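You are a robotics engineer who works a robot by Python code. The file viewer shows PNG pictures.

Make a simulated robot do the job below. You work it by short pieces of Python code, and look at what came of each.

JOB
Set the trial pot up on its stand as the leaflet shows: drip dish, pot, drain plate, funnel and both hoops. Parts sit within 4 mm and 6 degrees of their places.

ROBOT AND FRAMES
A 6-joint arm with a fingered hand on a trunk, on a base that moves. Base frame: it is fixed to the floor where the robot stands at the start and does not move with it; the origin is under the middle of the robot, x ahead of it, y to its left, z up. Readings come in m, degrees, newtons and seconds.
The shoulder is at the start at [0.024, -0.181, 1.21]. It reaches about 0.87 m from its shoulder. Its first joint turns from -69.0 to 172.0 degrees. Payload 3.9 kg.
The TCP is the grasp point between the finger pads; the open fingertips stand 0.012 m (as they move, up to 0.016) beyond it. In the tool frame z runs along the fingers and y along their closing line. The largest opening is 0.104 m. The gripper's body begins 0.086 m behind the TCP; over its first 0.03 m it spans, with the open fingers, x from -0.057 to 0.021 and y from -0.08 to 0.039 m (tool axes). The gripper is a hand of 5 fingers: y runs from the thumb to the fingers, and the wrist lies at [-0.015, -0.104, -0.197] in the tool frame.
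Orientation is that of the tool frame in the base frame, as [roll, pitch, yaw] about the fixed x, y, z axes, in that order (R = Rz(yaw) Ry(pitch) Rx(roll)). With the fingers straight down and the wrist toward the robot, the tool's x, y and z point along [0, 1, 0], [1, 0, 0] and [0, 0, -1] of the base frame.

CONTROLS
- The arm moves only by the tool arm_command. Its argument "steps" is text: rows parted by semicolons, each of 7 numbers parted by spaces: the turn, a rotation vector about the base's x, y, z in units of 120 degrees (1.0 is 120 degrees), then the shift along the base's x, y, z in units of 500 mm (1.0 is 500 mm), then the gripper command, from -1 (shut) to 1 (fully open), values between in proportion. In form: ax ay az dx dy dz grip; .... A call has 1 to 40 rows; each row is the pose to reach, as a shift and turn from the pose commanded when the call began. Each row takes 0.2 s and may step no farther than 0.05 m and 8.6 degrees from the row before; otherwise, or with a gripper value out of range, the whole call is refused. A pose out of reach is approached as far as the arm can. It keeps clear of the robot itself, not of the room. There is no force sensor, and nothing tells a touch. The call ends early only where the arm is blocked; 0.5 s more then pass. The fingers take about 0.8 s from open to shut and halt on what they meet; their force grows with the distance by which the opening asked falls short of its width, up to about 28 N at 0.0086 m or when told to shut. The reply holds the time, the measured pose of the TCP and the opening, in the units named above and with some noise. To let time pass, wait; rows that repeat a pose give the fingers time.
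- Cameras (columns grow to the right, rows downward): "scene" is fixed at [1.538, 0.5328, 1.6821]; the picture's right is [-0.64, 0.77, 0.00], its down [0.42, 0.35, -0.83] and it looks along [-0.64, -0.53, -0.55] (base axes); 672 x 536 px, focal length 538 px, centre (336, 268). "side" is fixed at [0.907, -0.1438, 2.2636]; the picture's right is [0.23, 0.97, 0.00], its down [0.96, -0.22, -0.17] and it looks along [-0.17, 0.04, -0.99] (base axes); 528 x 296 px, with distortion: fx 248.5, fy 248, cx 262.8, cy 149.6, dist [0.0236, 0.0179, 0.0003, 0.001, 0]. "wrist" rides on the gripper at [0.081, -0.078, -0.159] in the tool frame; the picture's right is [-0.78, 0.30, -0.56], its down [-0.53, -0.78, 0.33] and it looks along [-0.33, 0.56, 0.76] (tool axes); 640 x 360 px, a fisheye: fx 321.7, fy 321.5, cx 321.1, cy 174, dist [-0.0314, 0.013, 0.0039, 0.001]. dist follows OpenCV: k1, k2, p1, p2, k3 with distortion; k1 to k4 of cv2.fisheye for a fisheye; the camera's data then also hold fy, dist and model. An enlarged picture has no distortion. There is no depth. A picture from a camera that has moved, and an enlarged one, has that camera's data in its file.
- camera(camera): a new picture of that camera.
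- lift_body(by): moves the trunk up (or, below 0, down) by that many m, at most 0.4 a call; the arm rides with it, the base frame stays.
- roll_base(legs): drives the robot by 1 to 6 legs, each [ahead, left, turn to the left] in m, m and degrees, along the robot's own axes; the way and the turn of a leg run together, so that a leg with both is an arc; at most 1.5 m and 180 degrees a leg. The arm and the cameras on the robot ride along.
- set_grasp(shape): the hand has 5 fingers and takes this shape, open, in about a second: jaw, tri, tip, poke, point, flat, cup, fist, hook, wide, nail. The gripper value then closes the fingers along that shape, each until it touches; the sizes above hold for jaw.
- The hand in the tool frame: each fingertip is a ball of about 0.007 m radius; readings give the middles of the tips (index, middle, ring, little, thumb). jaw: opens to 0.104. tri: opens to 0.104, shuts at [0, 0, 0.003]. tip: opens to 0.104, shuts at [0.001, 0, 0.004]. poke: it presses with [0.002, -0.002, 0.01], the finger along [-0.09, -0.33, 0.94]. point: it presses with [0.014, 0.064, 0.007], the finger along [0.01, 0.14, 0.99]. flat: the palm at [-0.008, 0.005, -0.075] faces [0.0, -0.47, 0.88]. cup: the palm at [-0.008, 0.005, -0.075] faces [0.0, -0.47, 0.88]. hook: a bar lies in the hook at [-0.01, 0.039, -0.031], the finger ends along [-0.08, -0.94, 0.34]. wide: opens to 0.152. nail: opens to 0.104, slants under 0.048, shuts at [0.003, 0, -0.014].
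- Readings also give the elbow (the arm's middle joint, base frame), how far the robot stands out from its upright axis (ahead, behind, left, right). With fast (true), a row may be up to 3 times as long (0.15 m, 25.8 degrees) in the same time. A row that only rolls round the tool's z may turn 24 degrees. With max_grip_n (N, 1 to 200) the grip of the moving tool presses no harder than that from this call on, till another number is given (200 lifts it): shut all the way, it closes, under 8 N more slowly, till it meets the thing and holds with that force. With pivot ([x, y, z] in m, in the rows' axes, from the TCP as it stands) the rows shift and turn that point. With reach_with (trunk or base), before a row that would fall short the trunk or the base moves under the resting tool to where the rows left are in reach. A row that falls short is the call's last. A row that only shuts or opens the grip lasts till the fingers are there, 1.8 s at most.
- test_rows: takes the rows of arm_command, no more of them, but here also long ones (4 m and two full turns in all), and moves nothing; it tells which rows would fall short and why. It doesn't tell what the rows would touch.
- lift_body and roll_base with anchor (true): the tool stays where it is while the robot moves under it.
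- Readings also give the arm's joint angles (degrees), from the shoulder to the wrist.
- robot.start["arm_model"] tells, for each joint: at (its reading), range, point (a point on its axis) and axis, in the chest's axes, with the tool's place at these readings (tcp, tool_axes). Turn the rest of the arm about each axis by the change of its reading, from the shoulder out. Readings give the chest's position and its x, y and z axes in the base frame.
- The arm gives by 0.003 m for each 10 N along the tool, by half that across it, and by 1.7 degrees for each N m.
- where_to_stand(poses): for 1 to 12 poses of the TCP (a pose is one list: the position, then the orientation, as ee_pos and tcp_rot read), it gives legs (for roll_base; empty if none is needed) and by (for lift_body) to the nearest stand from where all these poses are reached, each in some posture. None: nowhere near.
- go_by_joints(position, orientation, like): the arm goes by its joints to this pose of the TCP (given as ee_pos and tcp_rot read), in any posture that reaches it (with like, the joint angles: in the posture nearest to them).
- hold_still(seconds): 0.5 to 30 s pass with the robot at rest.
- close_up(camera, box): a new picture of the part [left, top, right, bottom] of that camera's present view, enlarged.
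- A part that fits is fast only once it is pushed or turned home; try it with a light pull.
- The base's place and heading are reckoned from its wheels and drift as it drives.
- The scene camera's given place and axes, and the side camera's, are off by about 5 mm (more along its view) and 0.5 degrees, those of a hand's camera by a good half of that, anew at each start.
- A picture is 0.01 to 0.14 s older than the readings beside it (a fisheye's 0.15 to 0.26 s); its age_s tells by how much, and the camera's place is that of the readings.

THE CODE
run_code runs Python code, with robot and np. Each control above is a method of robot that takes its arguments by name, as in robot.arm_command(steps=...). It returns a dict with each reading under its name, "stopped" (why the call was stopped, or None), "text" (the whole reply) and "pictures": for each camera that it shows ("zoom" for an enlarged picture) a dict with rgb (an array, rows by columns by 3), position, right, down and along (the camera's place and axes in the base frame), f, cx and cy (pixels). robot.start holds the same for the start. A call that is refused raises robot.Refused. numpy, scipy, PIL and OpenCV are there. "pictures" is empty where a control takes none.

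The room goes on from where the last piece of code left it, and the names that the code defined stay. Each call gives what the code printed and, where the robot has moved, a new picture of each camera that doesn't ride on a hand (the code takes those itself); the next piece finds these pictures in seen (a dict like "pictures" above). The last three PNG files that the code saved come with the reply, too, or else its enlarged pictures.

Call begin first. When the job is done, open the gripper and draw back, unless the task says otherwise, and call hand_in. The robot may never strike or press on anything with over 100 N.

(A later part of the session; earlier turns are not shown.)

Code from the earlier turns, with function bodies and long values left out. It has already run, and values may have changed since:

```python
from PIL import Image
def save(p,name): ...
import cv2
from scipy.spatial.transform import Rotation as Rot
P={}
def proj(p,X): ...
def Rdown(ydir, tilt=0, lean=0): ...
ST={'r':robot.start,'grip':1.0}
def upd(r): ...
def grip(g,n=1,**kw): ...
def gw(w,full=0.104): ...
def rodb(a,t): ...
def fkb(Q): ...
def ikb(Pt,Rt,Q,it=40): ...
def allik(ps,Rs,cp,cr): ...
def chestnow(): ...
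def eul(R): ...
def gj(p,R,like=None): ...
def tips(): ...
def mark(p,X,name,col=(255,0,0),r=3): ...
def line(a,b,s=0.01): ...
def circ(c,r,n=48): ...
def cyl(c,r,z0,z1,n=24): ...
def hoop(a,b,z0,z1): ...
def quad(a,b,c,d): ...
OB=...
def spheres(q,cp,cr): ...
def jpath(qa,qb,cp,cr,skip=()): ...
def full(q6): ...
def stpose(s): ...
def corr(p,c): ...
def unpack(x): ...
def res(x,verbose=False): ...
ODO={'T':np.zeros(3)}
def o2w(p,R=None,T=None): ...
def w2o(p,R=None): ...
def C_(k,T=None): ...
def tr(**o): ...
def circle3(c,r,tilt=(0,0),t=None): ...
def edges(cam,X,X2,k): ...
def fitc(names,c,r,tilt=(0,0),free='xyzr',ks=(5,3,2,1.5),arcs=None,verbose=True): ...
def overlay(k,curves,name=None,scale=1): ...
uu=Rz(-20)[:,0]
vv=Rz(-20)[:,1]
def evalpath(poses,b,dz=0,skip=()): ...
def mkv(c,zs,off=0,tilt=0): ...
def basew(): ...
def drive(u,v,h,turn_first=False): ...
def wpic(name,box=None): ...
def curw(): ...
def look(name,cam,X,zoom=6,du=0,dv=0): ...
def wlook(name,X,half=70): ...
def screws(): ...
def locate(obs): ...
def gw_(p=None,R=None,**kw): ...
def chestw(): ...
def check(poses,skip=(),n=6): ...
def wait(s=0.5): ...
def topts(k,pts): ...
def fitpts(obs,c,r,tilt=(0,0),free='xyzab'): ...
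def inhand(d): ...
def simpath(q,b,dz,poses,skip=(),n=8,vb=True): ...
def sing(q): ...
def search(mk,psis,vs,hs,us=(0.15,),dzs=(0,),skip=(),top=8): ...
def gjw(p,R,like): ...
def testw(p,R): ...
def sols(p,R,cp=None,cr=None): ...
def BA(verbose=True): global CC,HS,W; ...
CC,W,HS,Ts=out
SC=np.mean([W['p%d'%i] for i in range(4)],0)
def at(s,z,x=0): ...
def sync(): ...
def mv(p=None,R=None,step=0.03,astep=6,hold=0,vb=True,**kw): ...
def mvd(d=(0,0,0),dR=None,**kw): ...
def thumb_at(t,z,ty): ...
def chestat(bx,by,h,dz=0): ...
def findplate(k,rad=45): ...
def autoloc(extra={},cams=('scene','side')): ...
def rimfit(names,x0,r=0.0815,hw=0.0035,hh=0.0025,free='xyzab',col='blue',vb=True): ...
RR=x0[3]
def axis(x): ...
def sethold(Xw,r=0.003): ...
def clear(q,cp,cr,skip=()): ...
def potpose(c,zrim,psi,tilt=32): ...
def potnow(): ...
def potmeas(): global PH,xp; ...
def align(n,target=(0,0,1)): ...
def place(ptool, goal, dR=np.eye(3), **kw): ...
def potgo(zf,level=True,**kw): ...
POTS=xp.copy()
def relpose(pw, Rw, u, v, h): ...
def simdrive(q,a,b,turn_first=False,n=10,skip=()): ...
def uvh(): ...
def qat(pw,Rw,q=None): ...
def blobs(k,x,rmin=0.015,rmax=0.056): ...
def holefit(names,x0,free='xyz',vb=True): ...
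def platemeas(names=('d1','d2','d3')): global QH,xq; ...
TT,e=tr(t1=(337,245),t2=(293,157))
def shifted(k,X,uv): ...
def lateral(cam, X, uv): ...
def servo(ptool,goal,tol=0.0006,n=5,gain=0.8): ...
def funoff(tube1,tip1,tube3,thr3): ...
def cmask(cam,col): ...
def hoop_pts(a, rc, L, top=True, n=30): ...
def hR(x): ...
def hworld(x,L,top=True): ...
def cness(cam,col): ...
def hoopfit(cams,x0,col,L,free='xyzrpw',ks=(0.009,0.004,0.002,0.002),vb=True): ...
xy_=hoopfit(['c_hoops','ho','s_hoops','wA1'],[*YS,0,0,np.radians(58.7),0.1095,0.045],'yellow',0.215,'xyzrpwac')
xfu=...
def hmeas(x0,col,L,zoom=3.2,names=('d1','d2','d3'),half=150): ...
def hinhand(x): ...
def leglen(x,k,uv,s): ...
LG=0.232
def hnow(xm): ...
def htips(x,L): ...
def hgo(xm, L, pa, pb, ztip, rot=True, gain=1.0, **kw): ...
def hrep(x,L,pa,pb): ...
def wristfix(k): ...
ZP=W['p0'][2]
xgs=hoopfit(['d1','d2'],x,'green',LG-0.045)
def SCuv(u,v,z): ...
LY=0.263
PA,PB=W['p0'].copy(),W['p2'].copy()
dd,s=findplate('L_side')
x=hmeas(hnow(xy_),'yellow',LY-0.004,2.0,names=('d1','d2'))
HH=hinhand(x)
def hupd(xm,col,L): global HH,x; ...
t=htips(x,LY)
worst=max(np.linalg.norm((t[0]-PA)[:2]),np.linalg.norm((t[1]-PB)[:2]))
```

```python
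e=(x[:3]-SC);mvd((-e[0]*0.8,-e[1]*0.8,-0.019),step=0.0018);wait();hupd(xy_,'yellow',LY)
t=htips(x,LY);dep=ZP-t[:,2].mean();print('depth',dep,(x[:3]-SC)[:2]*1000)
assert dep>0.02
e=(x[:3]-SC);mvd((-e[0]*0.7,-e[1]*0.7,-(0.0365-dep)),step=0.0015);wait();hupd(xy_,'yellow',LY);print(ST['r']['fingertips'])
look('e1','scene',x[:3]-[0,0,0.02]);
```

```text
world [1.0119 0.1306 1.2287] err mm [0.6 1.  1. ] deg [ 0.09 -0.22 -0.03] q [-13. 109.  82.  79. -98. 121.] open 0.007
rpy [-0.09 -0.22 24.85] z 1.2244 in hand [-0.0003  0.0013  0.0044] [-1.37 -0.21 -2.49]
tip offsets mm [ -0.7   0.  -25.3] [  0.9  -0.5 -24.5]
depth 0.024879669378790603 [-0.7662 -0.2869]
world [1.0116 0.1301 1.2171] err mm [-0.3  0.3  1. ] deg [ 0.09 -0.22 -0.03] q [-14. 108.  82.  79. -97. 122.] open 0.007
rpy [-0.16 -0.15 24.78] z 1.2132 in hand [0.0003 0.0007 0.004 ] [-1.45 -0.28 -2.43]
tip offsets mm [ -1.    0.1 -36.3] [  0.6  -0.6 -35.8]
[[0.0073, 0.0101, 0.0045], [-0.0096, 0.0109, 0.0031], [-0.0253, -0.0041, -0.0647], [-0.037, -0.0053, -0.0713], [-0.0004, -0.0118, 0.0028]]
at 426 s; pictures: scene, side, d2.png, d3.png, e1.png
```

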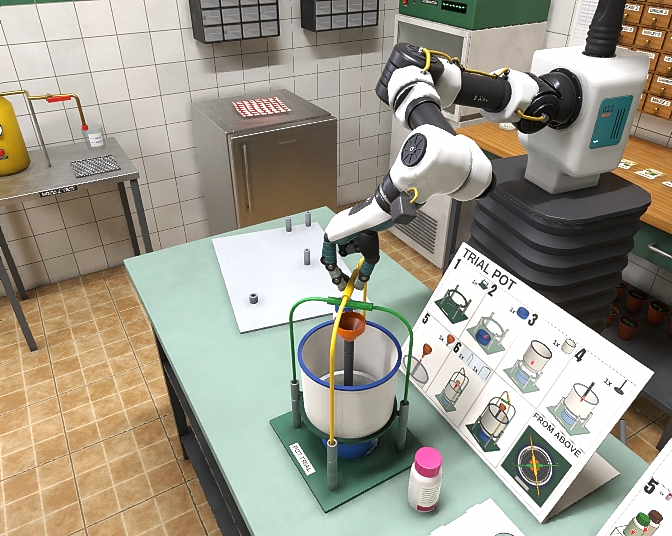

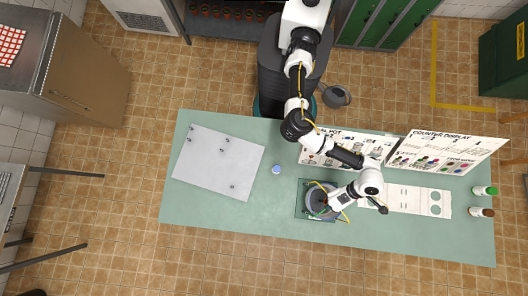

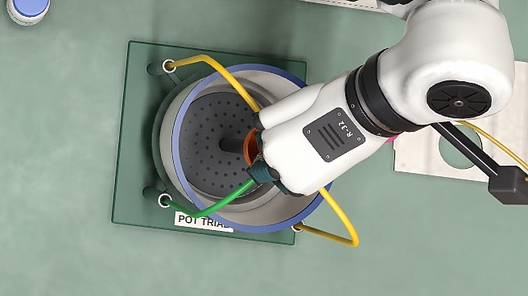

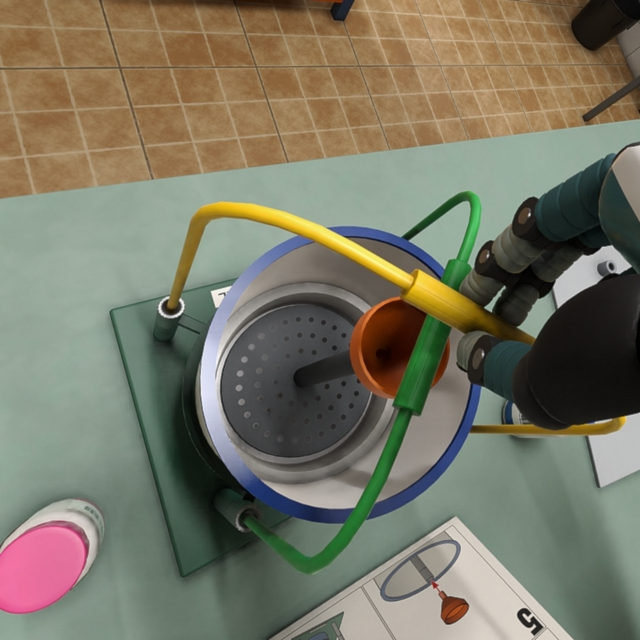

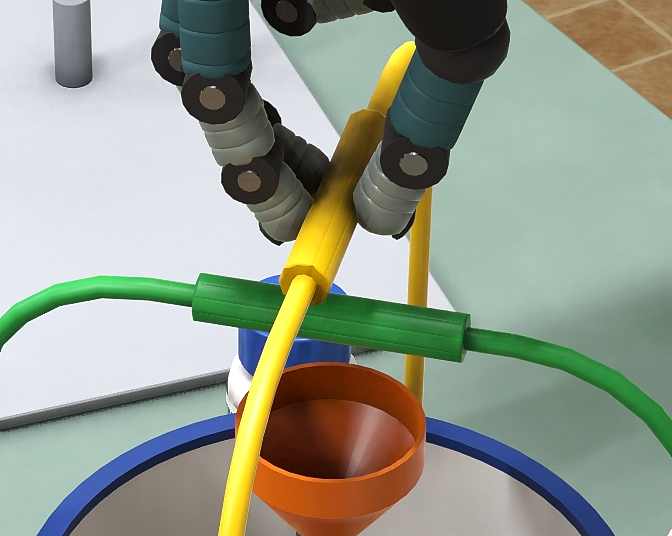

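```python
mvd((0,0,-0.0015),step=0.001)
for g in [-0.8,-0.72,-0.62,-0.5,-0.25]: grip(g,2);print(g,ST['r']['opening'],end='; ')
sethold(None);wait()
mvd((0,0,0.05),step=0.008);mvd((0,0,0.07),step=0.02)
OB['yellow']=np.vstack(hoop_pts(x[6],x[7],0.225))@hR(x).T+x[:3]
simdrive(ST['r']['joint angles'],uvh(),(0.08,0.12,20),n=20);r=drive(0.08,0.12,20);sync();grip(1,2,max_grip_n=200);wait(2)
look('z0','scene',(SC[0],SC[1],1.04),1.9);look('z2','side',(SC[0],SC[1],1.08),5.2);look('z1','scene',(SC[0],SC[1],0.93),3.2)
```

```text
world [1.011  0.1313 1.216 ] err mm [-0.9  1.5  1.4] deg [-0.05 -0.16 -0.13] q [-14. 108.  83.  78. -97. 122.] open 0.007
-0.8 0.0094; -0.72 0.0136; -0.62 0.0177; -0.5 0.0232; -0.25 0.037; world [1.0114 0.1302 1.2652] err mm [-0.5  0.4  0.6] deg [-0.01 -0.26 -0.03] q [-12. 113.  80.  83. -99. 118.] open 0.037
world [1.0122 0.1319 1.3367] err mm [0.3 2.1 2.1] deg [-0.05 -0.16 -0.03] q [-14. 122.  72.  91. -99. 111.] open 0.0371
drive clearance (0.164, 'yellow') ends at [ 0.6481 -0.4711  1.3428]
t 437.9 pos [0.6656, -0.4812, 1.3373] rot [-178.7, -0.4, -16.4] open 0.0371 q [-13.7, 122.0, 0.0, 72.6, 90.8, -99.4, 111.5] elbow [0.3622, -0.3345, 1.5103] base [0.1199, 0.065, 21.3] trunk [-0.449, 0.008]
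base u,v,h 0.0807 0.1177 20.66
at 441 s; pictures: scene, side, z0.png, z2.png, z1.png
```

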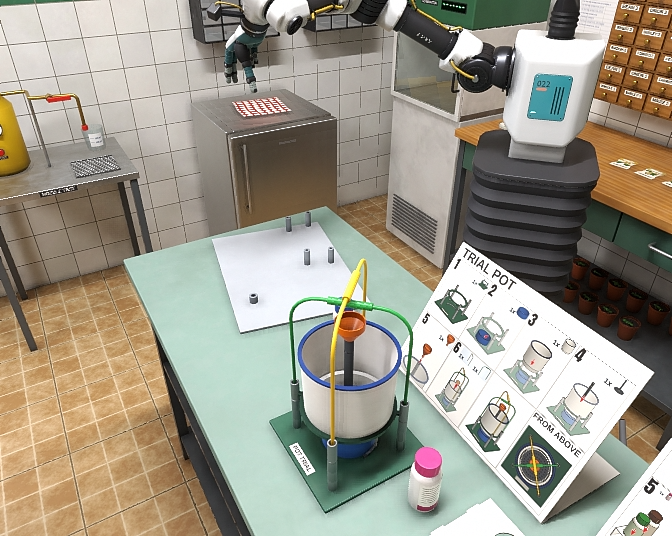

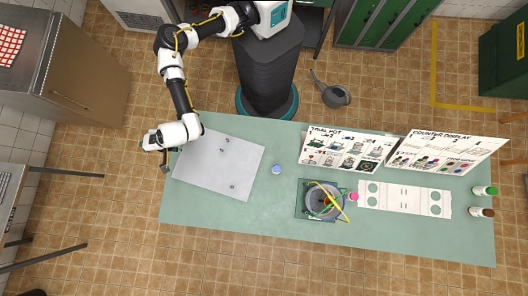

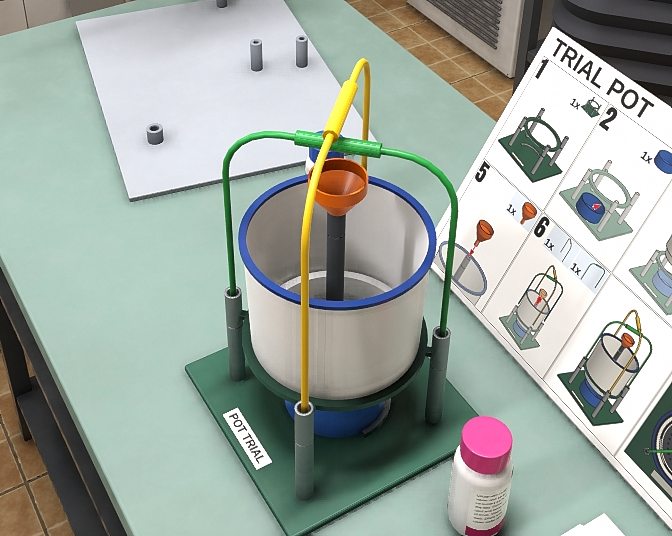

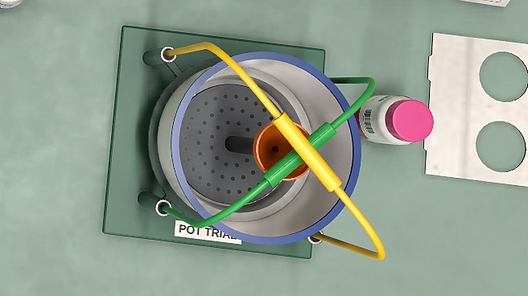

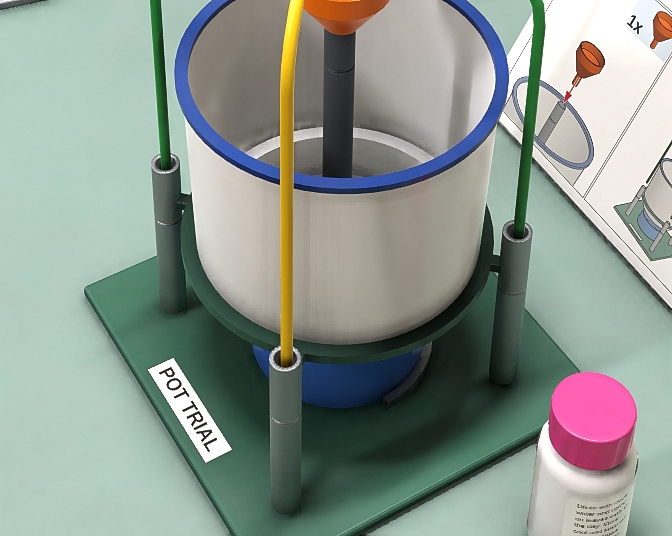

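```python
xy2=hoopfit(['z0','z1','z2'],x,'yellow',0.22);hrep(xy2,LY,W['p0'],W['p2']);print(' top off',(xy2[:3]-SC)[:2]*1000)
xg2=hoopfit(['z0','z1','z2'],xgs,'green',0.19);hrep(xg2,LG,W['p3'],W['p1']);print(' top off',(xg2[:3]-SC)[:2]*1000)
r_=rimfit(['z0','z2'],POTS,r=RR);print(' pot off',(r_[:3]-SC)[:2]*1000)
holefit(['z2'],[TT[0],TT[1],0.9443,0.06,0,0],'xy')
print('posts',proj(C_('z1'),[W['p1'],W['p2'],W['p3']]),proj(C_('z2'),[W['p0'],W['p3']]))
look('z3','scene',TT+[0,0,0.02]);overlay('z3',[circle3(xfu[:3],0.025),circle3(TT+[0,0,0.035],0.025)],'z3')
c=np.array([1.0109,0.1312,0.8685]);overlay('z1',[circle3(c,0.0498)],'z1o')
a=np.asarray(robot.start['pictures']['side']['rgb'],float);b=np.asarray(robot.camera(camera='side')['pictures']['side']['rgb'],float)
Image.fromarray(cv2.resize(np.clip(np.abs(a-b)*3,0,255).astype(np.uint8),None,fx=1.6,fy=1.6)).save('diff.png')
```

```text
yellow [1.0125 0.1303 1.211 ] roll,pitch,yaw [-0.13  0.23 25.18] a 0.1099 rc 0.0486 n [(28, 43), (0, 35), (43, 40)] med mm 0.12
tip offsets mm [ -1.7  -0.6 -37.8] [ -0.7   0.  -38.8]
 top off [-0.2838  0.6461]
green [1.0162 0.1311 1.1805] roll,pitch,yaw [  1.75   0.06 114.79] a 0.0984 rc 0.0499 n [(43, 40), (24, 32), (42, 27)] med mm 0.15
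tip offsets mm [ -2.7  -2.6 -37.6] [ -2.6  -0.8 -37.9]
 top off [3.4575 1.4754]
rim [1.0128 0.1302 1.0803] r 0.0818 tilt [ 0.17 -0.18] n [104, 110] med 0.17
 pot off [0.0042 0.5596]
holes ['z2'] [1.0139 0.1303 0.9443] off mm [1.1 0.7] tilt [0. 0.] inl 47 / 59
posts [[517.0806 231.0049]
 [284.7667 357.0666]
 [165.6347 162.1703]] [[168.4317  54.6584]
 [163.2555 207.1299]]
at 441 s; pictures: z3.png, z1o.png, diff.png
```

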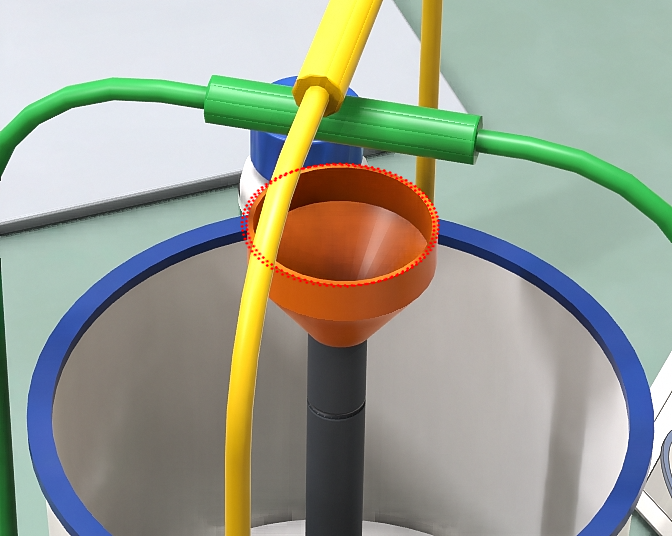

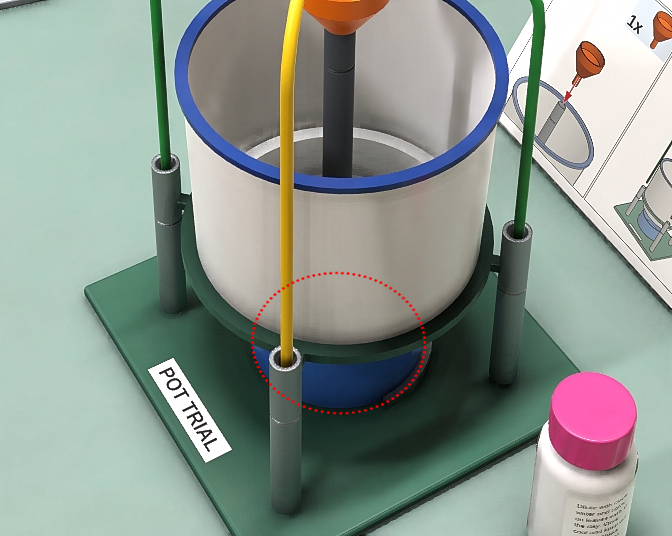

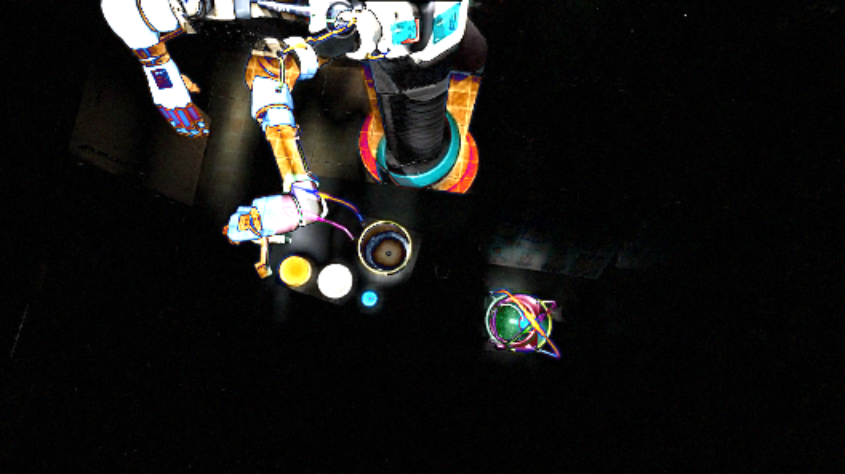

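```python
upd(robot.set_grasp(shape='tip'));ST['grip']=1;grip(-0.25,2);sync()
Rg=Rdown(24.9);gp=SC-0.054*Rg[:,0]+0.003*Rg[:,1];goal=(0.15,0.2,36)
b=goal[0]*uu+goal[1]*vv;print([(round(m),c,round(sing(qs[0]),3),round(sing(qs[-1]),3)) for m,c,qs in evalpath(mkv(gp,(1.184,1.22,1.26,1.32))(24.9),(b[0],b[1],goal[2]),0,('green','funnel'))])
p_,R_=relpose((gp[0],gp[1],1.32),Rg,*goal);ss=sols(p_,R_);print(p_,[s.round() for s in ss],jpath(ST['r']['joint angles'],ss[0],*chestw()))
simdrive(ss[0],uvh(),goal,n=20)
```

```text
[]
Traceback (most recent call last):
  File "code123", line 5, in <module>
    p_,R_=relpose((gp[0],gp[1],1.32),Rg,*goal);ss=sols(p_,R_);print(p_,[s.round() for s in ss],jpath(ST['r']['joint angles'],ss[0],*chestw()))
                                                                                                                             ~~^^^
IndexError: list index out of range
at 444 s; pictures: scene, side
```

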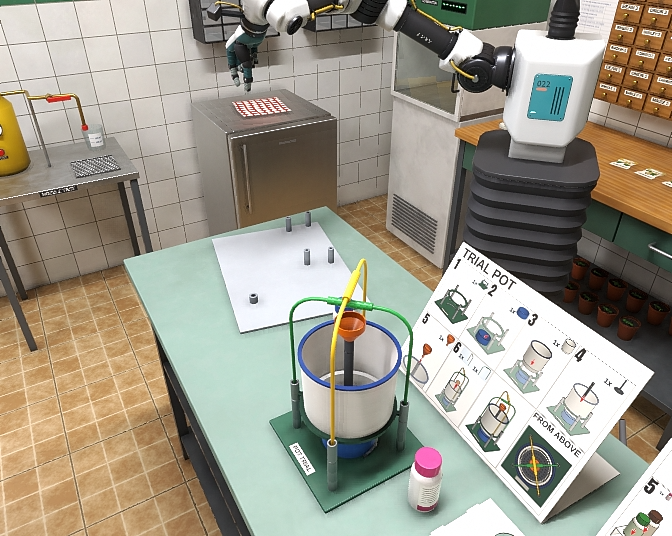

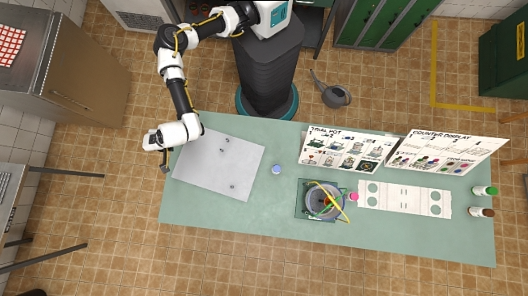

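```python
r2=search(mkv(gp,(1.184,1.22,1.26,1.30)),[24.9],[0.15,0.2,0.25],[35,40,45,50,55],us=(0.155,),skip=('green','funnel'),top=6)
```

```text
1.00 24.9 0.155 0.15 50 0 23 (0.04, 'yellow') sv -0.036 [60, 45, 54, 27, -82, -3] [85, 41, 38, 12, -88, -11]
1.00 24.9 0.155 0.15 55 0 23 (0.04, 'yellow') sv -0.041 [50, 56, 61, 36, -82, 2] [79, 49, 47, 18, -92, -9]
1.00 24.9 0.155 0.2 40 0 21 (0.04, 'yellow') sv -0.036 [65, 36, 51, 23, -83, -9] [87, 33, 36, 12, -88, -14]
1.00 24.9 0.155 0.2 45 0 22 (0.04, 'yellow') sv -0.046 [58, 45, 59, 29, -85, -4] [81, 40, 46, 17, -93, -12]
1.00 24.9 0.155 0.2 50 0 19 (0.04, 'yellow') sv -0.047 [48, 55, 66, 39, -84, 2] [75, 48, 53, 23, -96, -9]
1.00 24.9 0.155 0.2 55 0 18 (0.04, 'yellow') sv -0.031 [30, 71, 72, 55, -76, 11] [67, 58, 60, 31, -97, -4]
at 444 s; pictures: none, as the robot has not moved
```

```python
goal=(0.155,0.2,45)
p_,R_=relpose((gp[0],gp[1],1.31),Rg,*goal);ss=sols(p_,R_);print(p_,[s.round() for s in ss],jpath(ST['r']['joint angles'],ss[0],*chestw()))
assert sing(ss[0])<0
simdrive(ss[0],uvh(),goal,n=20)
gjw(p_,R_,ss[0]);r=drive(*goal);sync();wait()
wlook('d3',SC,150);look('L_scene','scene',screws().mean(0));look('L_side','side',screws().mean(0));print(findplate('L_scene'),findplate('L_side'),proj(C_('d3'),[W['p0'],W['p1']]));save(P['d3'],'d3.png')
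```

```text
[ 0.8453 -0.305   1.31  ] [array([ 85.,  40.,   0.,  42.,  14., -92., -13.]), array([-43., 140.,   0.,  44., 158., -49., -10.])] ((0.343, 'leaf'), np.float64(1.205))
drive clearance (0.141, 'yellow') ends at [1.0399 0.0788 1.3115]
t 448.9 pos [0.8528, -0.316, 1.3087] rot [179.9, -0.2, 91.3] open 0.0387 q [83.3, 39.6, 0.0, 45.4, 15.1, -93.9, -12.0] elbow [0.5132, -0.2014, 1.347] base [0.12, 0.065, 21.3] trunk [-0.449, 0.008]
t 452.1 pos [1.0445, 0.0728, 1.3085] rot [180.0, -0.2, 115.4] open 0.0385 q [83.2, 39.6, 0.0, 45.4, 15.0, -93.9, -11.9] elbow [0.6843, 0.0378, 1.3453] base [0.2185, 0.1239, 45.6] trunk [-0.449, 0.008]
base u,v,h 0.1542 0.206 44.96
L_scene shift [-5.2  1.5] score 0.69
L_side shift [-4.1  2.2] score 0.43
({'a': array([294.02  , 205.2599]), 'b': array([397.1   , 215.2061]), 'c': array([260.8345, 324.7411]), 'd': array([366.3801, 334.7773])}, np.float32(0.6854332)) ({'a': array([234.4044, 147.9763]), 'b': array([269.2479, 120.0685]), 'c': array([255.2868, 182.6622]), 'd': array([289.357 , 154.4694])}, np.float32(0.4348087)) [[381.5476 435.2572]
 [357.161  289.915 ]]
at 453 s; pictures: scene, side, L_scene.png, L_side.png, d3.png
```

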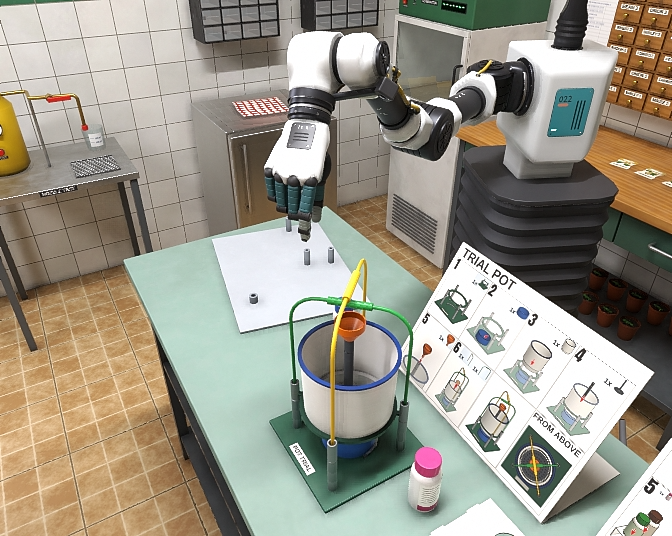

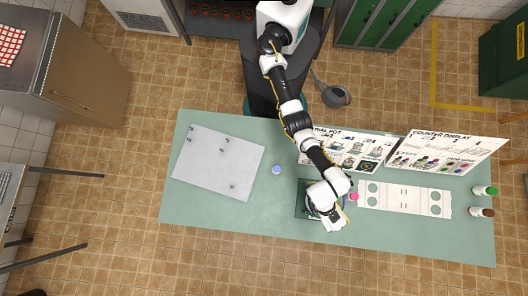

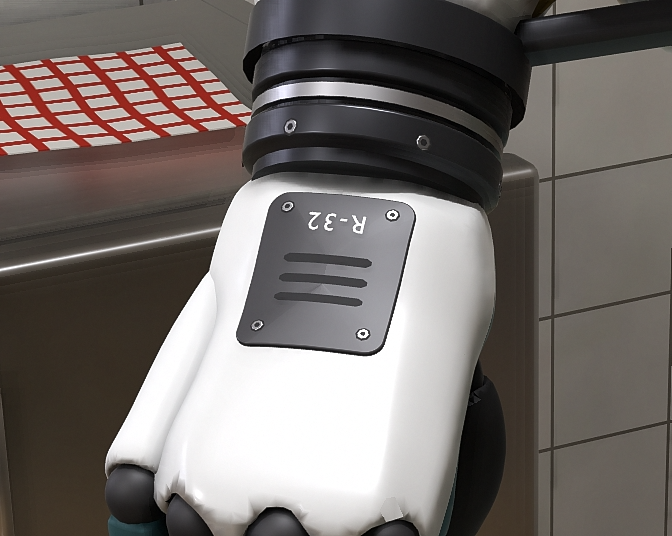

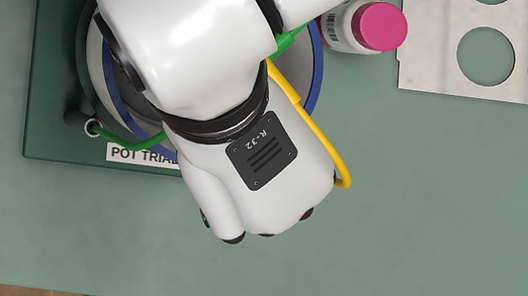

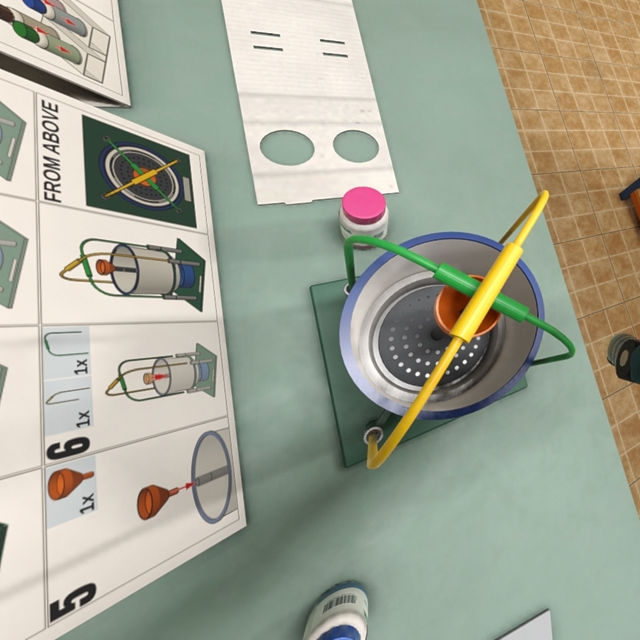

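```python
ODO['T']=np.array([ODO['T'][0],ODO['T'][1],ODO['T'][2]])
for _ in range(2): locate({'L_scene':dict(a=(288,206),b=(392,215),c=(257,325),d=(363,334)),'L_side':dict(a=(236,149),b=(270,120),c=(256,184),d=(290,154)),'d3':dict(p0=(374,434),p1=(350,288))})
mv(R=Rg,vb=False)
place(np.zeros(3),(gp[0],gp[1],1.24),step=0.015);place(np.zeros(3),(gp[0],gp[1],1.205),step=0.008);place(np.zeros(3),(gp[0],gp[1],1.1845),step=0.005);wait()
def gmeas():
    global xg2
    look('d0','scene',(SC[0],SC[1],1.09),2.6);look('d2','side',(SC[0],SC[1],1.1),5.5);wlook('d3',(SC[0],SC[1],1.12),130);cw,sh=wristfix('d3')
    xg2=hoopfit(['d0','d2'],xg2,'green',0.19,vb=False,ks=(0.004,0.002,0.002));xw=hoopfit(['d0','d2',cw],xg2,'green',0.19,vb=False,ks=(0.004,0.002,0.002));p,R=curw()
    print('roll %.2f / %.2f'%(np.degrees(xg2[3]),np.degrees(xw[3])),'top',((xg2[:3]-SC)@Rg[:,1]*1000).round(1),((xw[:3]-SC)@Rg[:,1]*1000).round(1),'z %.4f'%xg2[2],'index y',round((o2w(tips())[0]-SC)@Rg[:,1]*1000,1),'tcp',round((p-SC)@Rg[:,1]*1000,1),'tipz %.4f'%o2w(tips())[0][2])
gmeas();look('d1','scene',curw()[0]);
```

```text
L_scene [[0.7, -2.0], [-0.1, -1.2], [-1.1, -1.5], [-1.5, -0.6]]
L_side [[0.2, 0.6], [0.9, 1.5], [1.3, 0.1], [1.3, 1.7]]
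d3 [[4.6, 0.7], [5.1, 0.9]]
T [-0.0028  0.0129 -0.3767] tcp moved [ 0.0015 -0.0016  0.    ]
L_scene [[0.7, -2.0], [-0.1, -1.2], [-1.1, -1.4], [-1.4, -0.6]]
L_side [[0.2, 0.6], [0.9, 1.5], [1.3, 0.1], [1.3, 1.7]]
d3 [[4.5, 0.6], [5.2, 0.8]]
T [-0.0027  0.0121 -0.3336] tcp moved [-0.  0.  0.]
world [1.0377 0.0841 1.2403] err mm [-0.2  1.4  1.2] deg [0.18 0.09 0.17] q [ 67.  43.  58.  25. -92.  -6.] open 0.0385
world [1.0398 0.0814 1.2046] err mm [1.4 0.9 0.8] deg [0.18 0.09 0.17] q [ 60.  44.  61.  28. -89.  -4.] open 0.0385
world [1.0365 0.0816 1.1849] err mm [-0.4  0.6  1.2] deg [0.18 0.09 0.17] q [ 56.  45.  63.  30. -87.  -2.] open 0.0385
roll 1.52 / 1.50 top 3.6 3.7 z 1.1804 index y 28.8 tcp 1.3 tipz 1.1808
at 458 s; pictures: scene, side, d2.png, d3.png, d1.png
```

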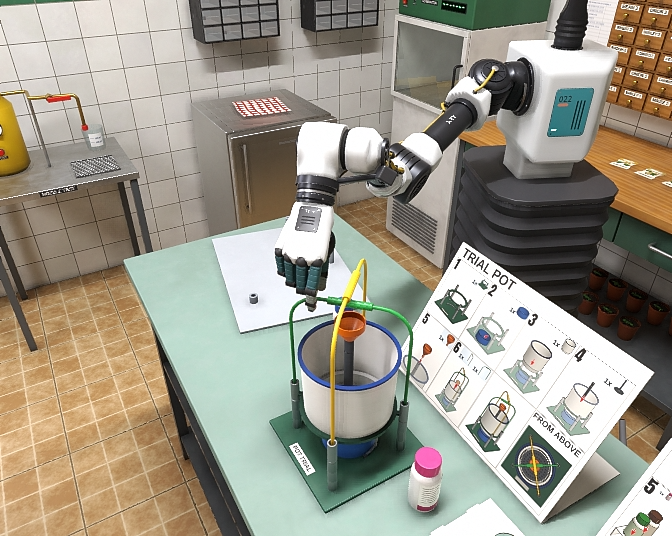

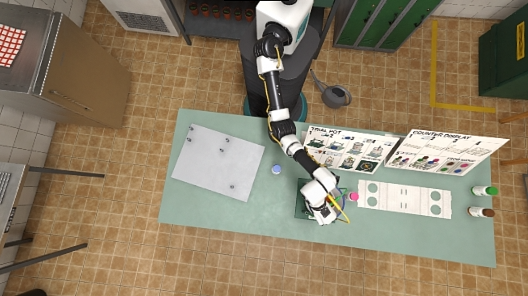

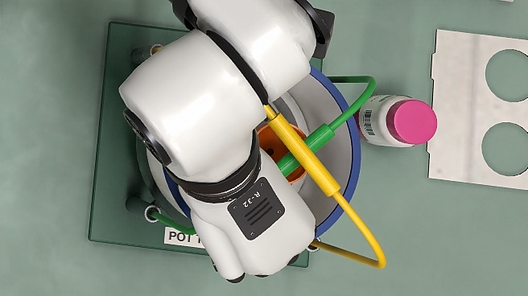

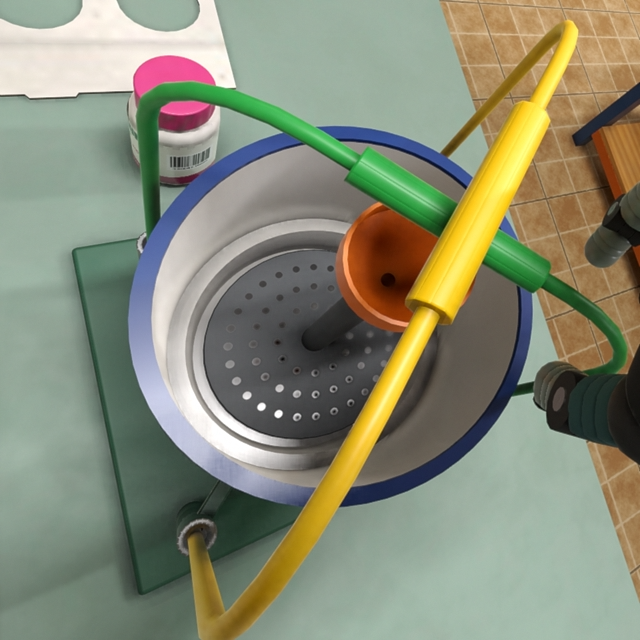

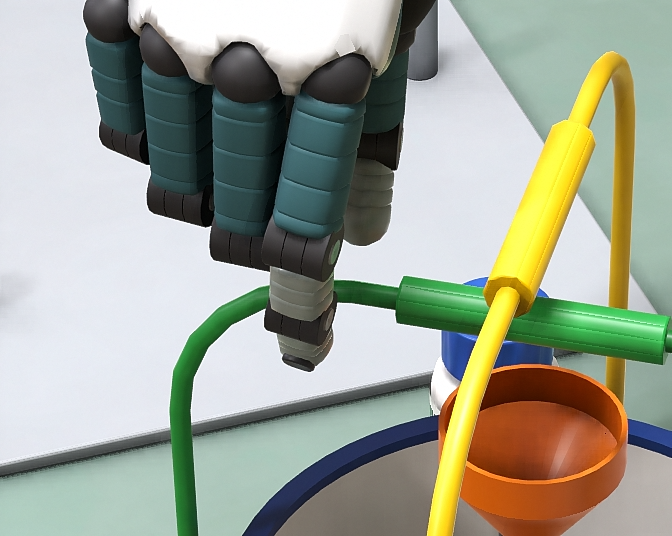

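```python
import inspect
print(curw())
print(Rg[:,1])
gmeas()
```

```text
(array([1.0365, 0.0816, 1.1849]), array([[-0.4237,  0.9058, -0.0015],
       [ 0.9058,  0.4237,  0.0032],
       [ 0.0035,  0.    , -1.    ]]))
[0.907 0.421 0.   ]
roll 1.54 / 1.51 top 3.6 3.7 z 1.1804 index y 28.8 tcp 1.3 tipz 1.1808
at 458 s; pictures: d0.png, d2.png, d3.png
```

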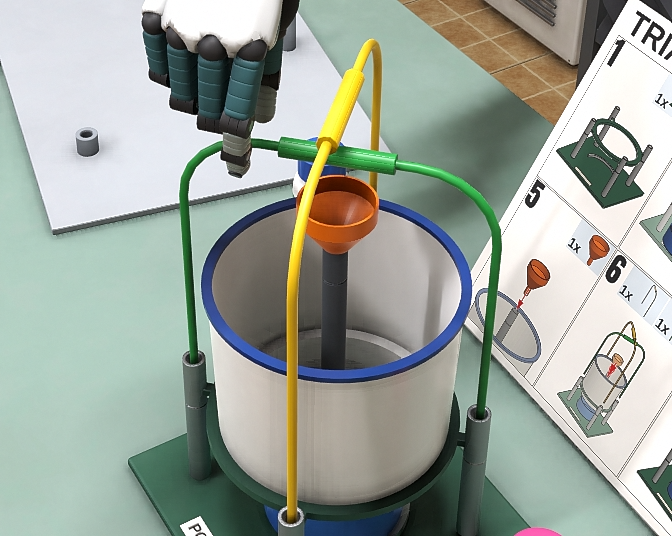

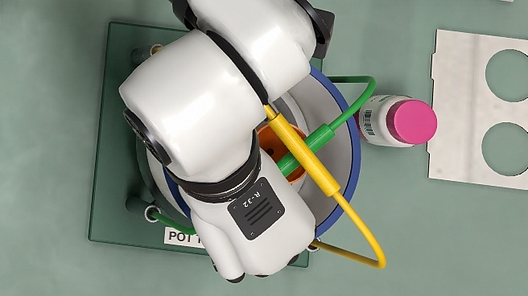

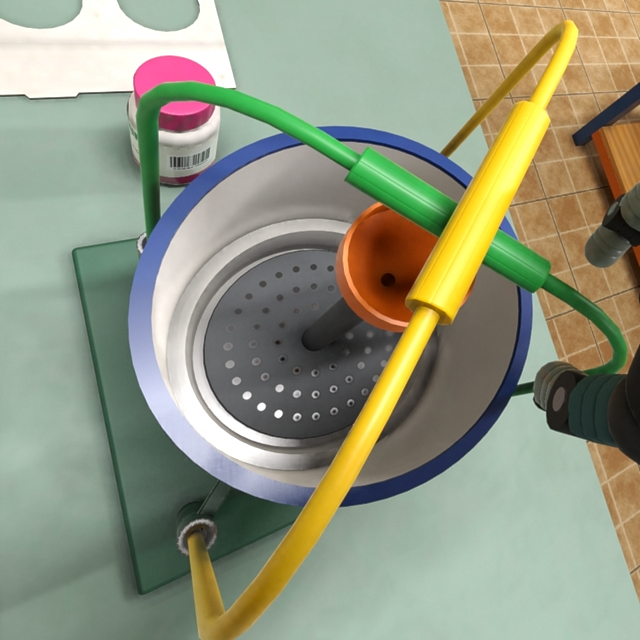

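```python
mvd(-0.012*Rg[:,1],step=0.002); wait(0.5); gmeas()
mvd(-0.002*Rg[:,1],step=0.001); wait(0.5); gmeas()
```

```text
world [1.0267 0.0764 1.1837] err mm [ 0.7  0.4 -0. ] deg [0.18 0.09 0.17] q [ 52.  47.  68.  33. -88.   0.] open 0.0385
roll 1.50 / 1.50 top 3.5 3.8 z 1.1804 index y 17.8 tcp -9.7 tipz 1.1796
world [1.0241 0.0745 1.1856] err mm [-0.  -0.6  1.9] deg [0.09 0.04 0.17] q [ 51.  48.  69.  34. -88.   1.] open 0.0385
roll 1.38 / 1.11 top 2.7 3.0 z 1.1803 index y 14.7 tcp -12.8 tipz 1.1814
at 462 s; pictures: scene, side, d0.png, d2.png, d3.png
```

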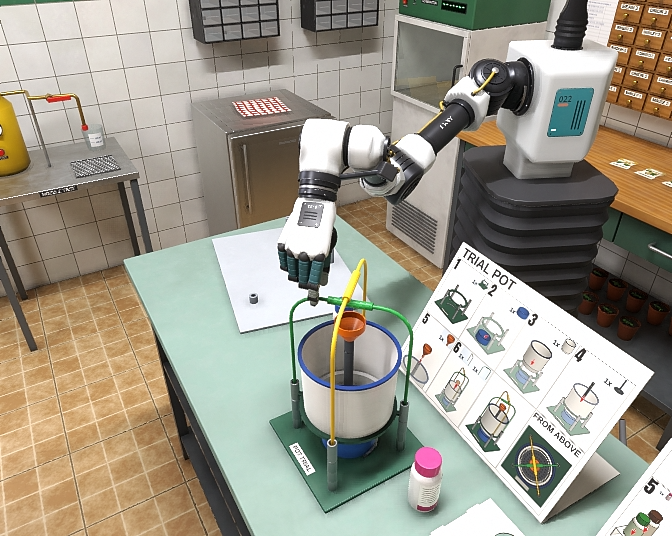

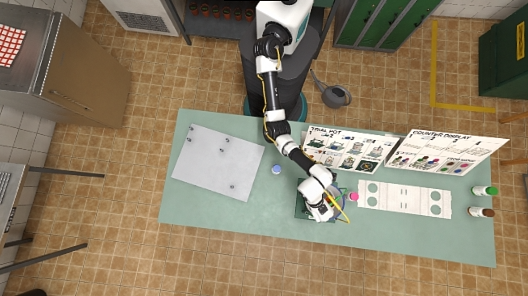

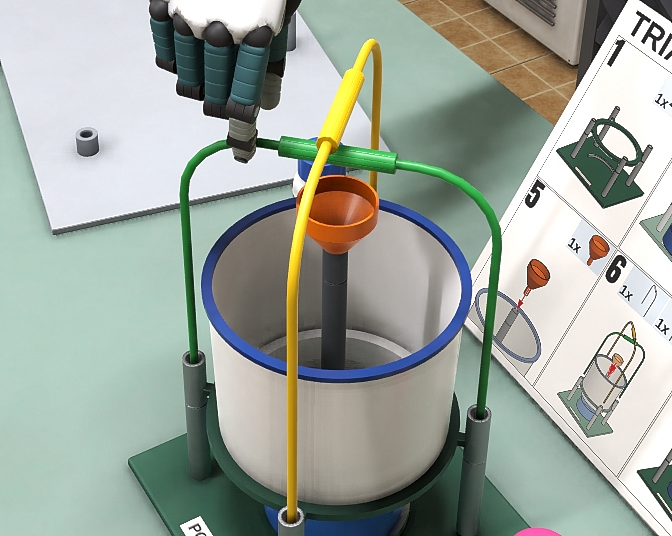

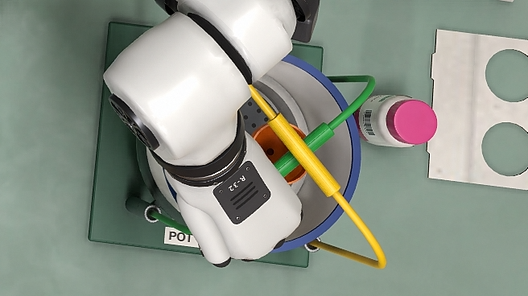

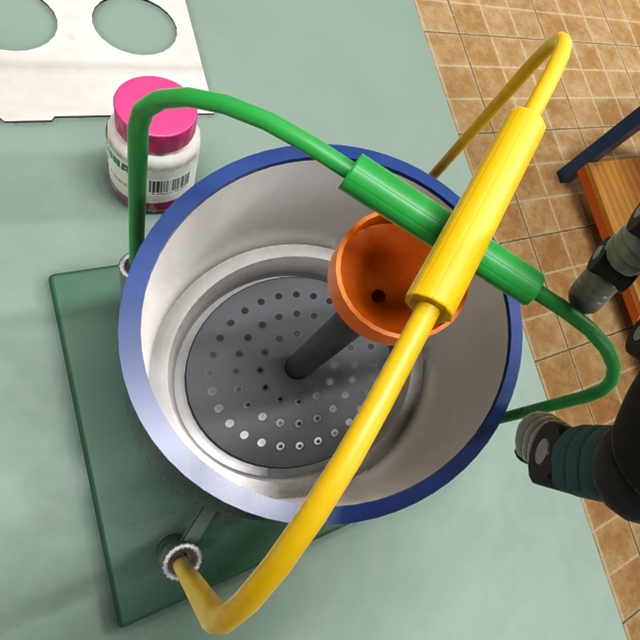

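```python
mvd(-0.0015*Rg[:,1],step=0.001); wait(0.5); gmeas()
```

```text
world [1.024  0.0739 1.186 ] err mm [ 1.2 -0.6  2.3] deg [0.09 0.04 0.17] q [ 51.  48.  70.  34. -88.   1.] open 0.0387
roll 1.01 / 0.73 top 1.5 1.9 z 1.1804 index y 14.2 tcp -13.3 tipz 1.1816
at 463 s; pictures: scene, side, d0.png, d2.png, d3.png
```

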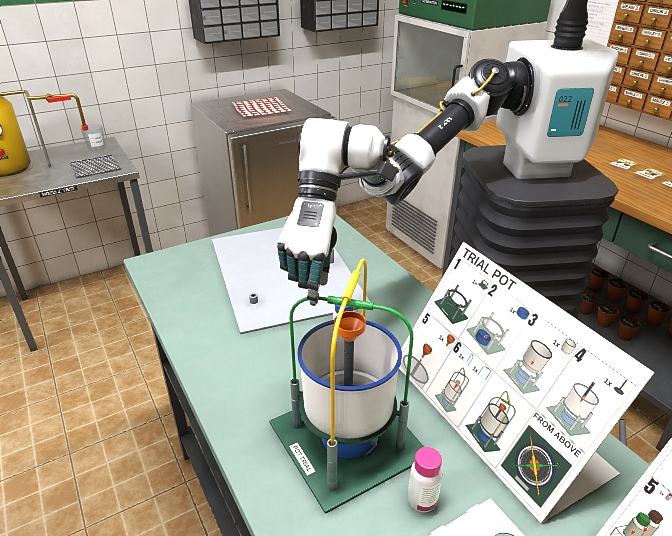

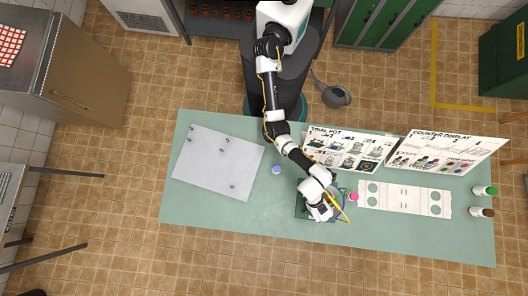

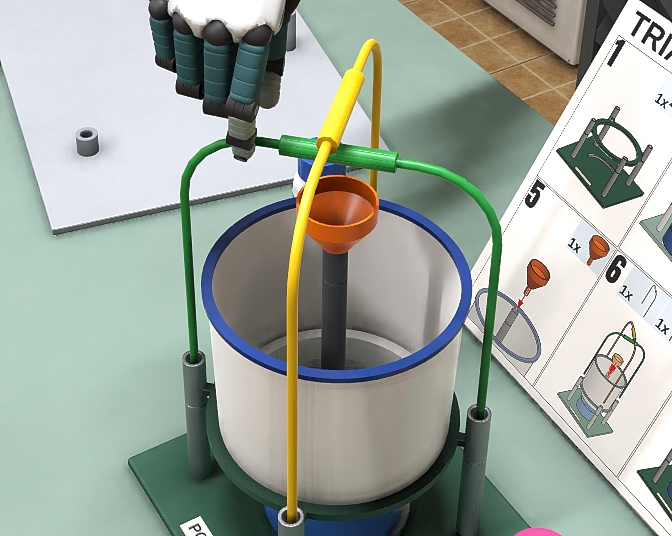

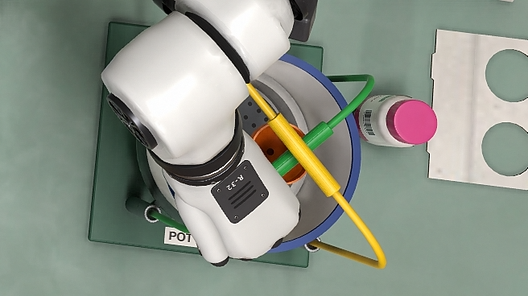

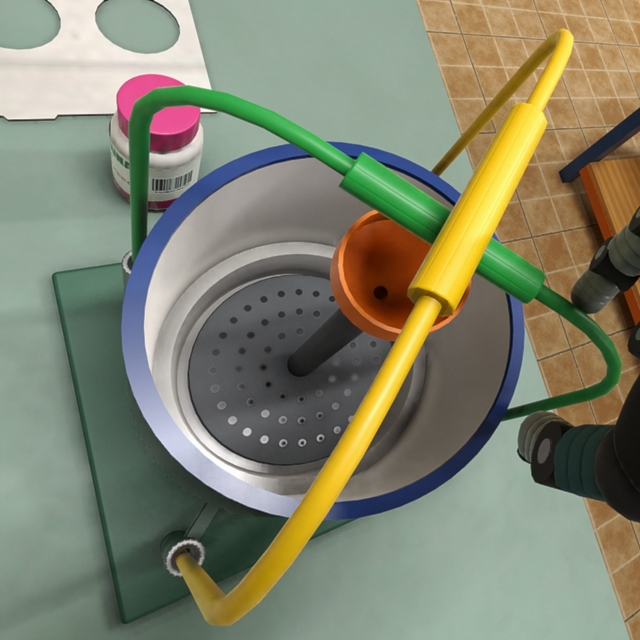

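```python
mvd(-0.0015*Rg[:,1],step=0.001); wait(0.5); gmeas()
```

```text
world [1.0214 0.0747 1.1853] err mm [0.  0.9 1.6] deg [0.18 0.09 0.17] q [ 50.  48.  70.  34. -88.   2.] open 0.0385
roll 0.75 / 0.47 top 0.4 0.8 z 1.1806 index y 12.2 tcp -15.3 tipz 1.1812
at 464 s; pictures: scene, side, d0.png, d2.png, d3.png
```

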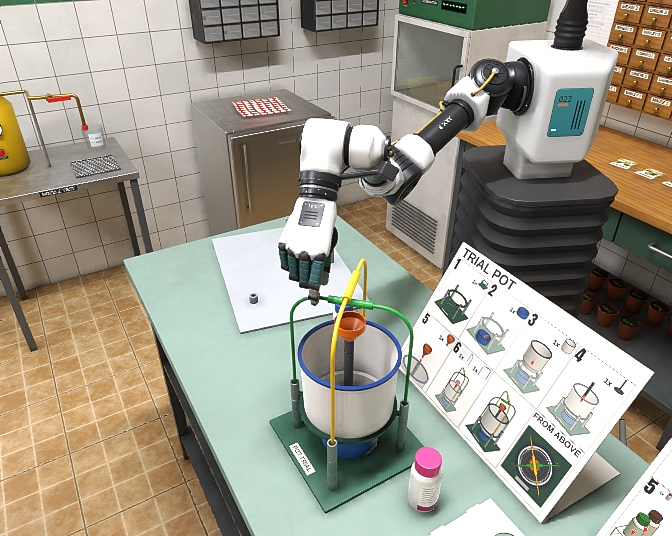

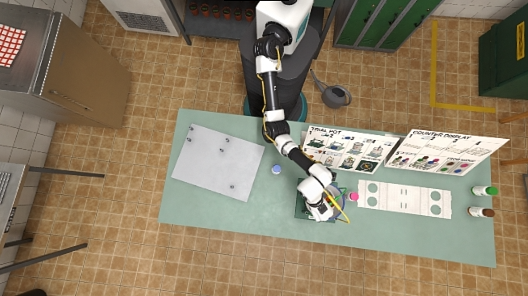

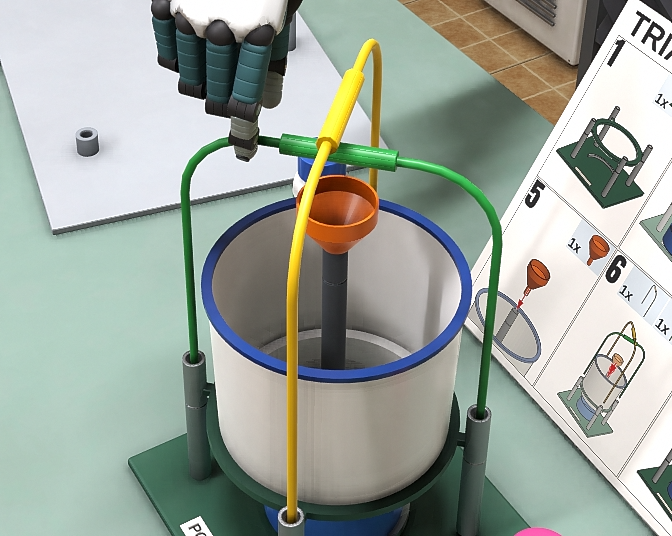

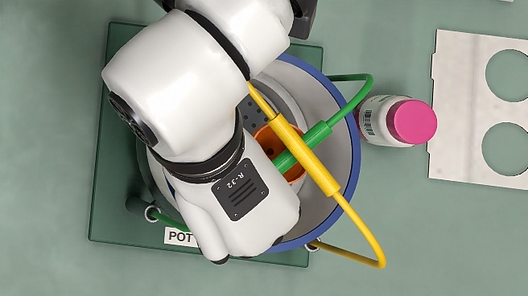

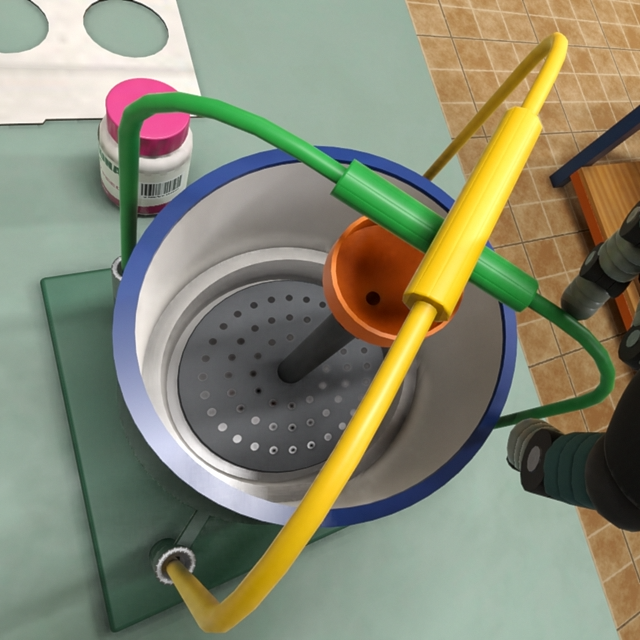

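```python
mvd(-0.001*Rg[:,1],step=0.001); wait(0.5); gmeas()
mvd(0.013*Rg[:,1],step=0.0015); wait(2.0); gmeas()
```

```text
world [1.0193 0.0732 1.1838] err mm [-1.2 -0.2  0.1] deg [0.18 0.09 0.17] q [ 50.  48.  71.  35. -88.   2.] open 0.0388
roll 0.45 / -0.08 top -0.9 -0.6 z 1.1806 index y 9.8 tcp -17.7 tipz 1.1798
world [1.0326 0.0796 1.1845] err mm [0.3 0.7 0.8] deg [0.27 0.13 0.17] q [ 54.  46.  65.  31. -87.  -1.] open 0.0384
roll 0.46 / 0.28 top -0.8 -0.8 z 1.1807 index y 24.2 tcp -3.3 tipz 1.1805
at 469 s; pictures: scene, side, d0.png, d2.png, d3.png
```

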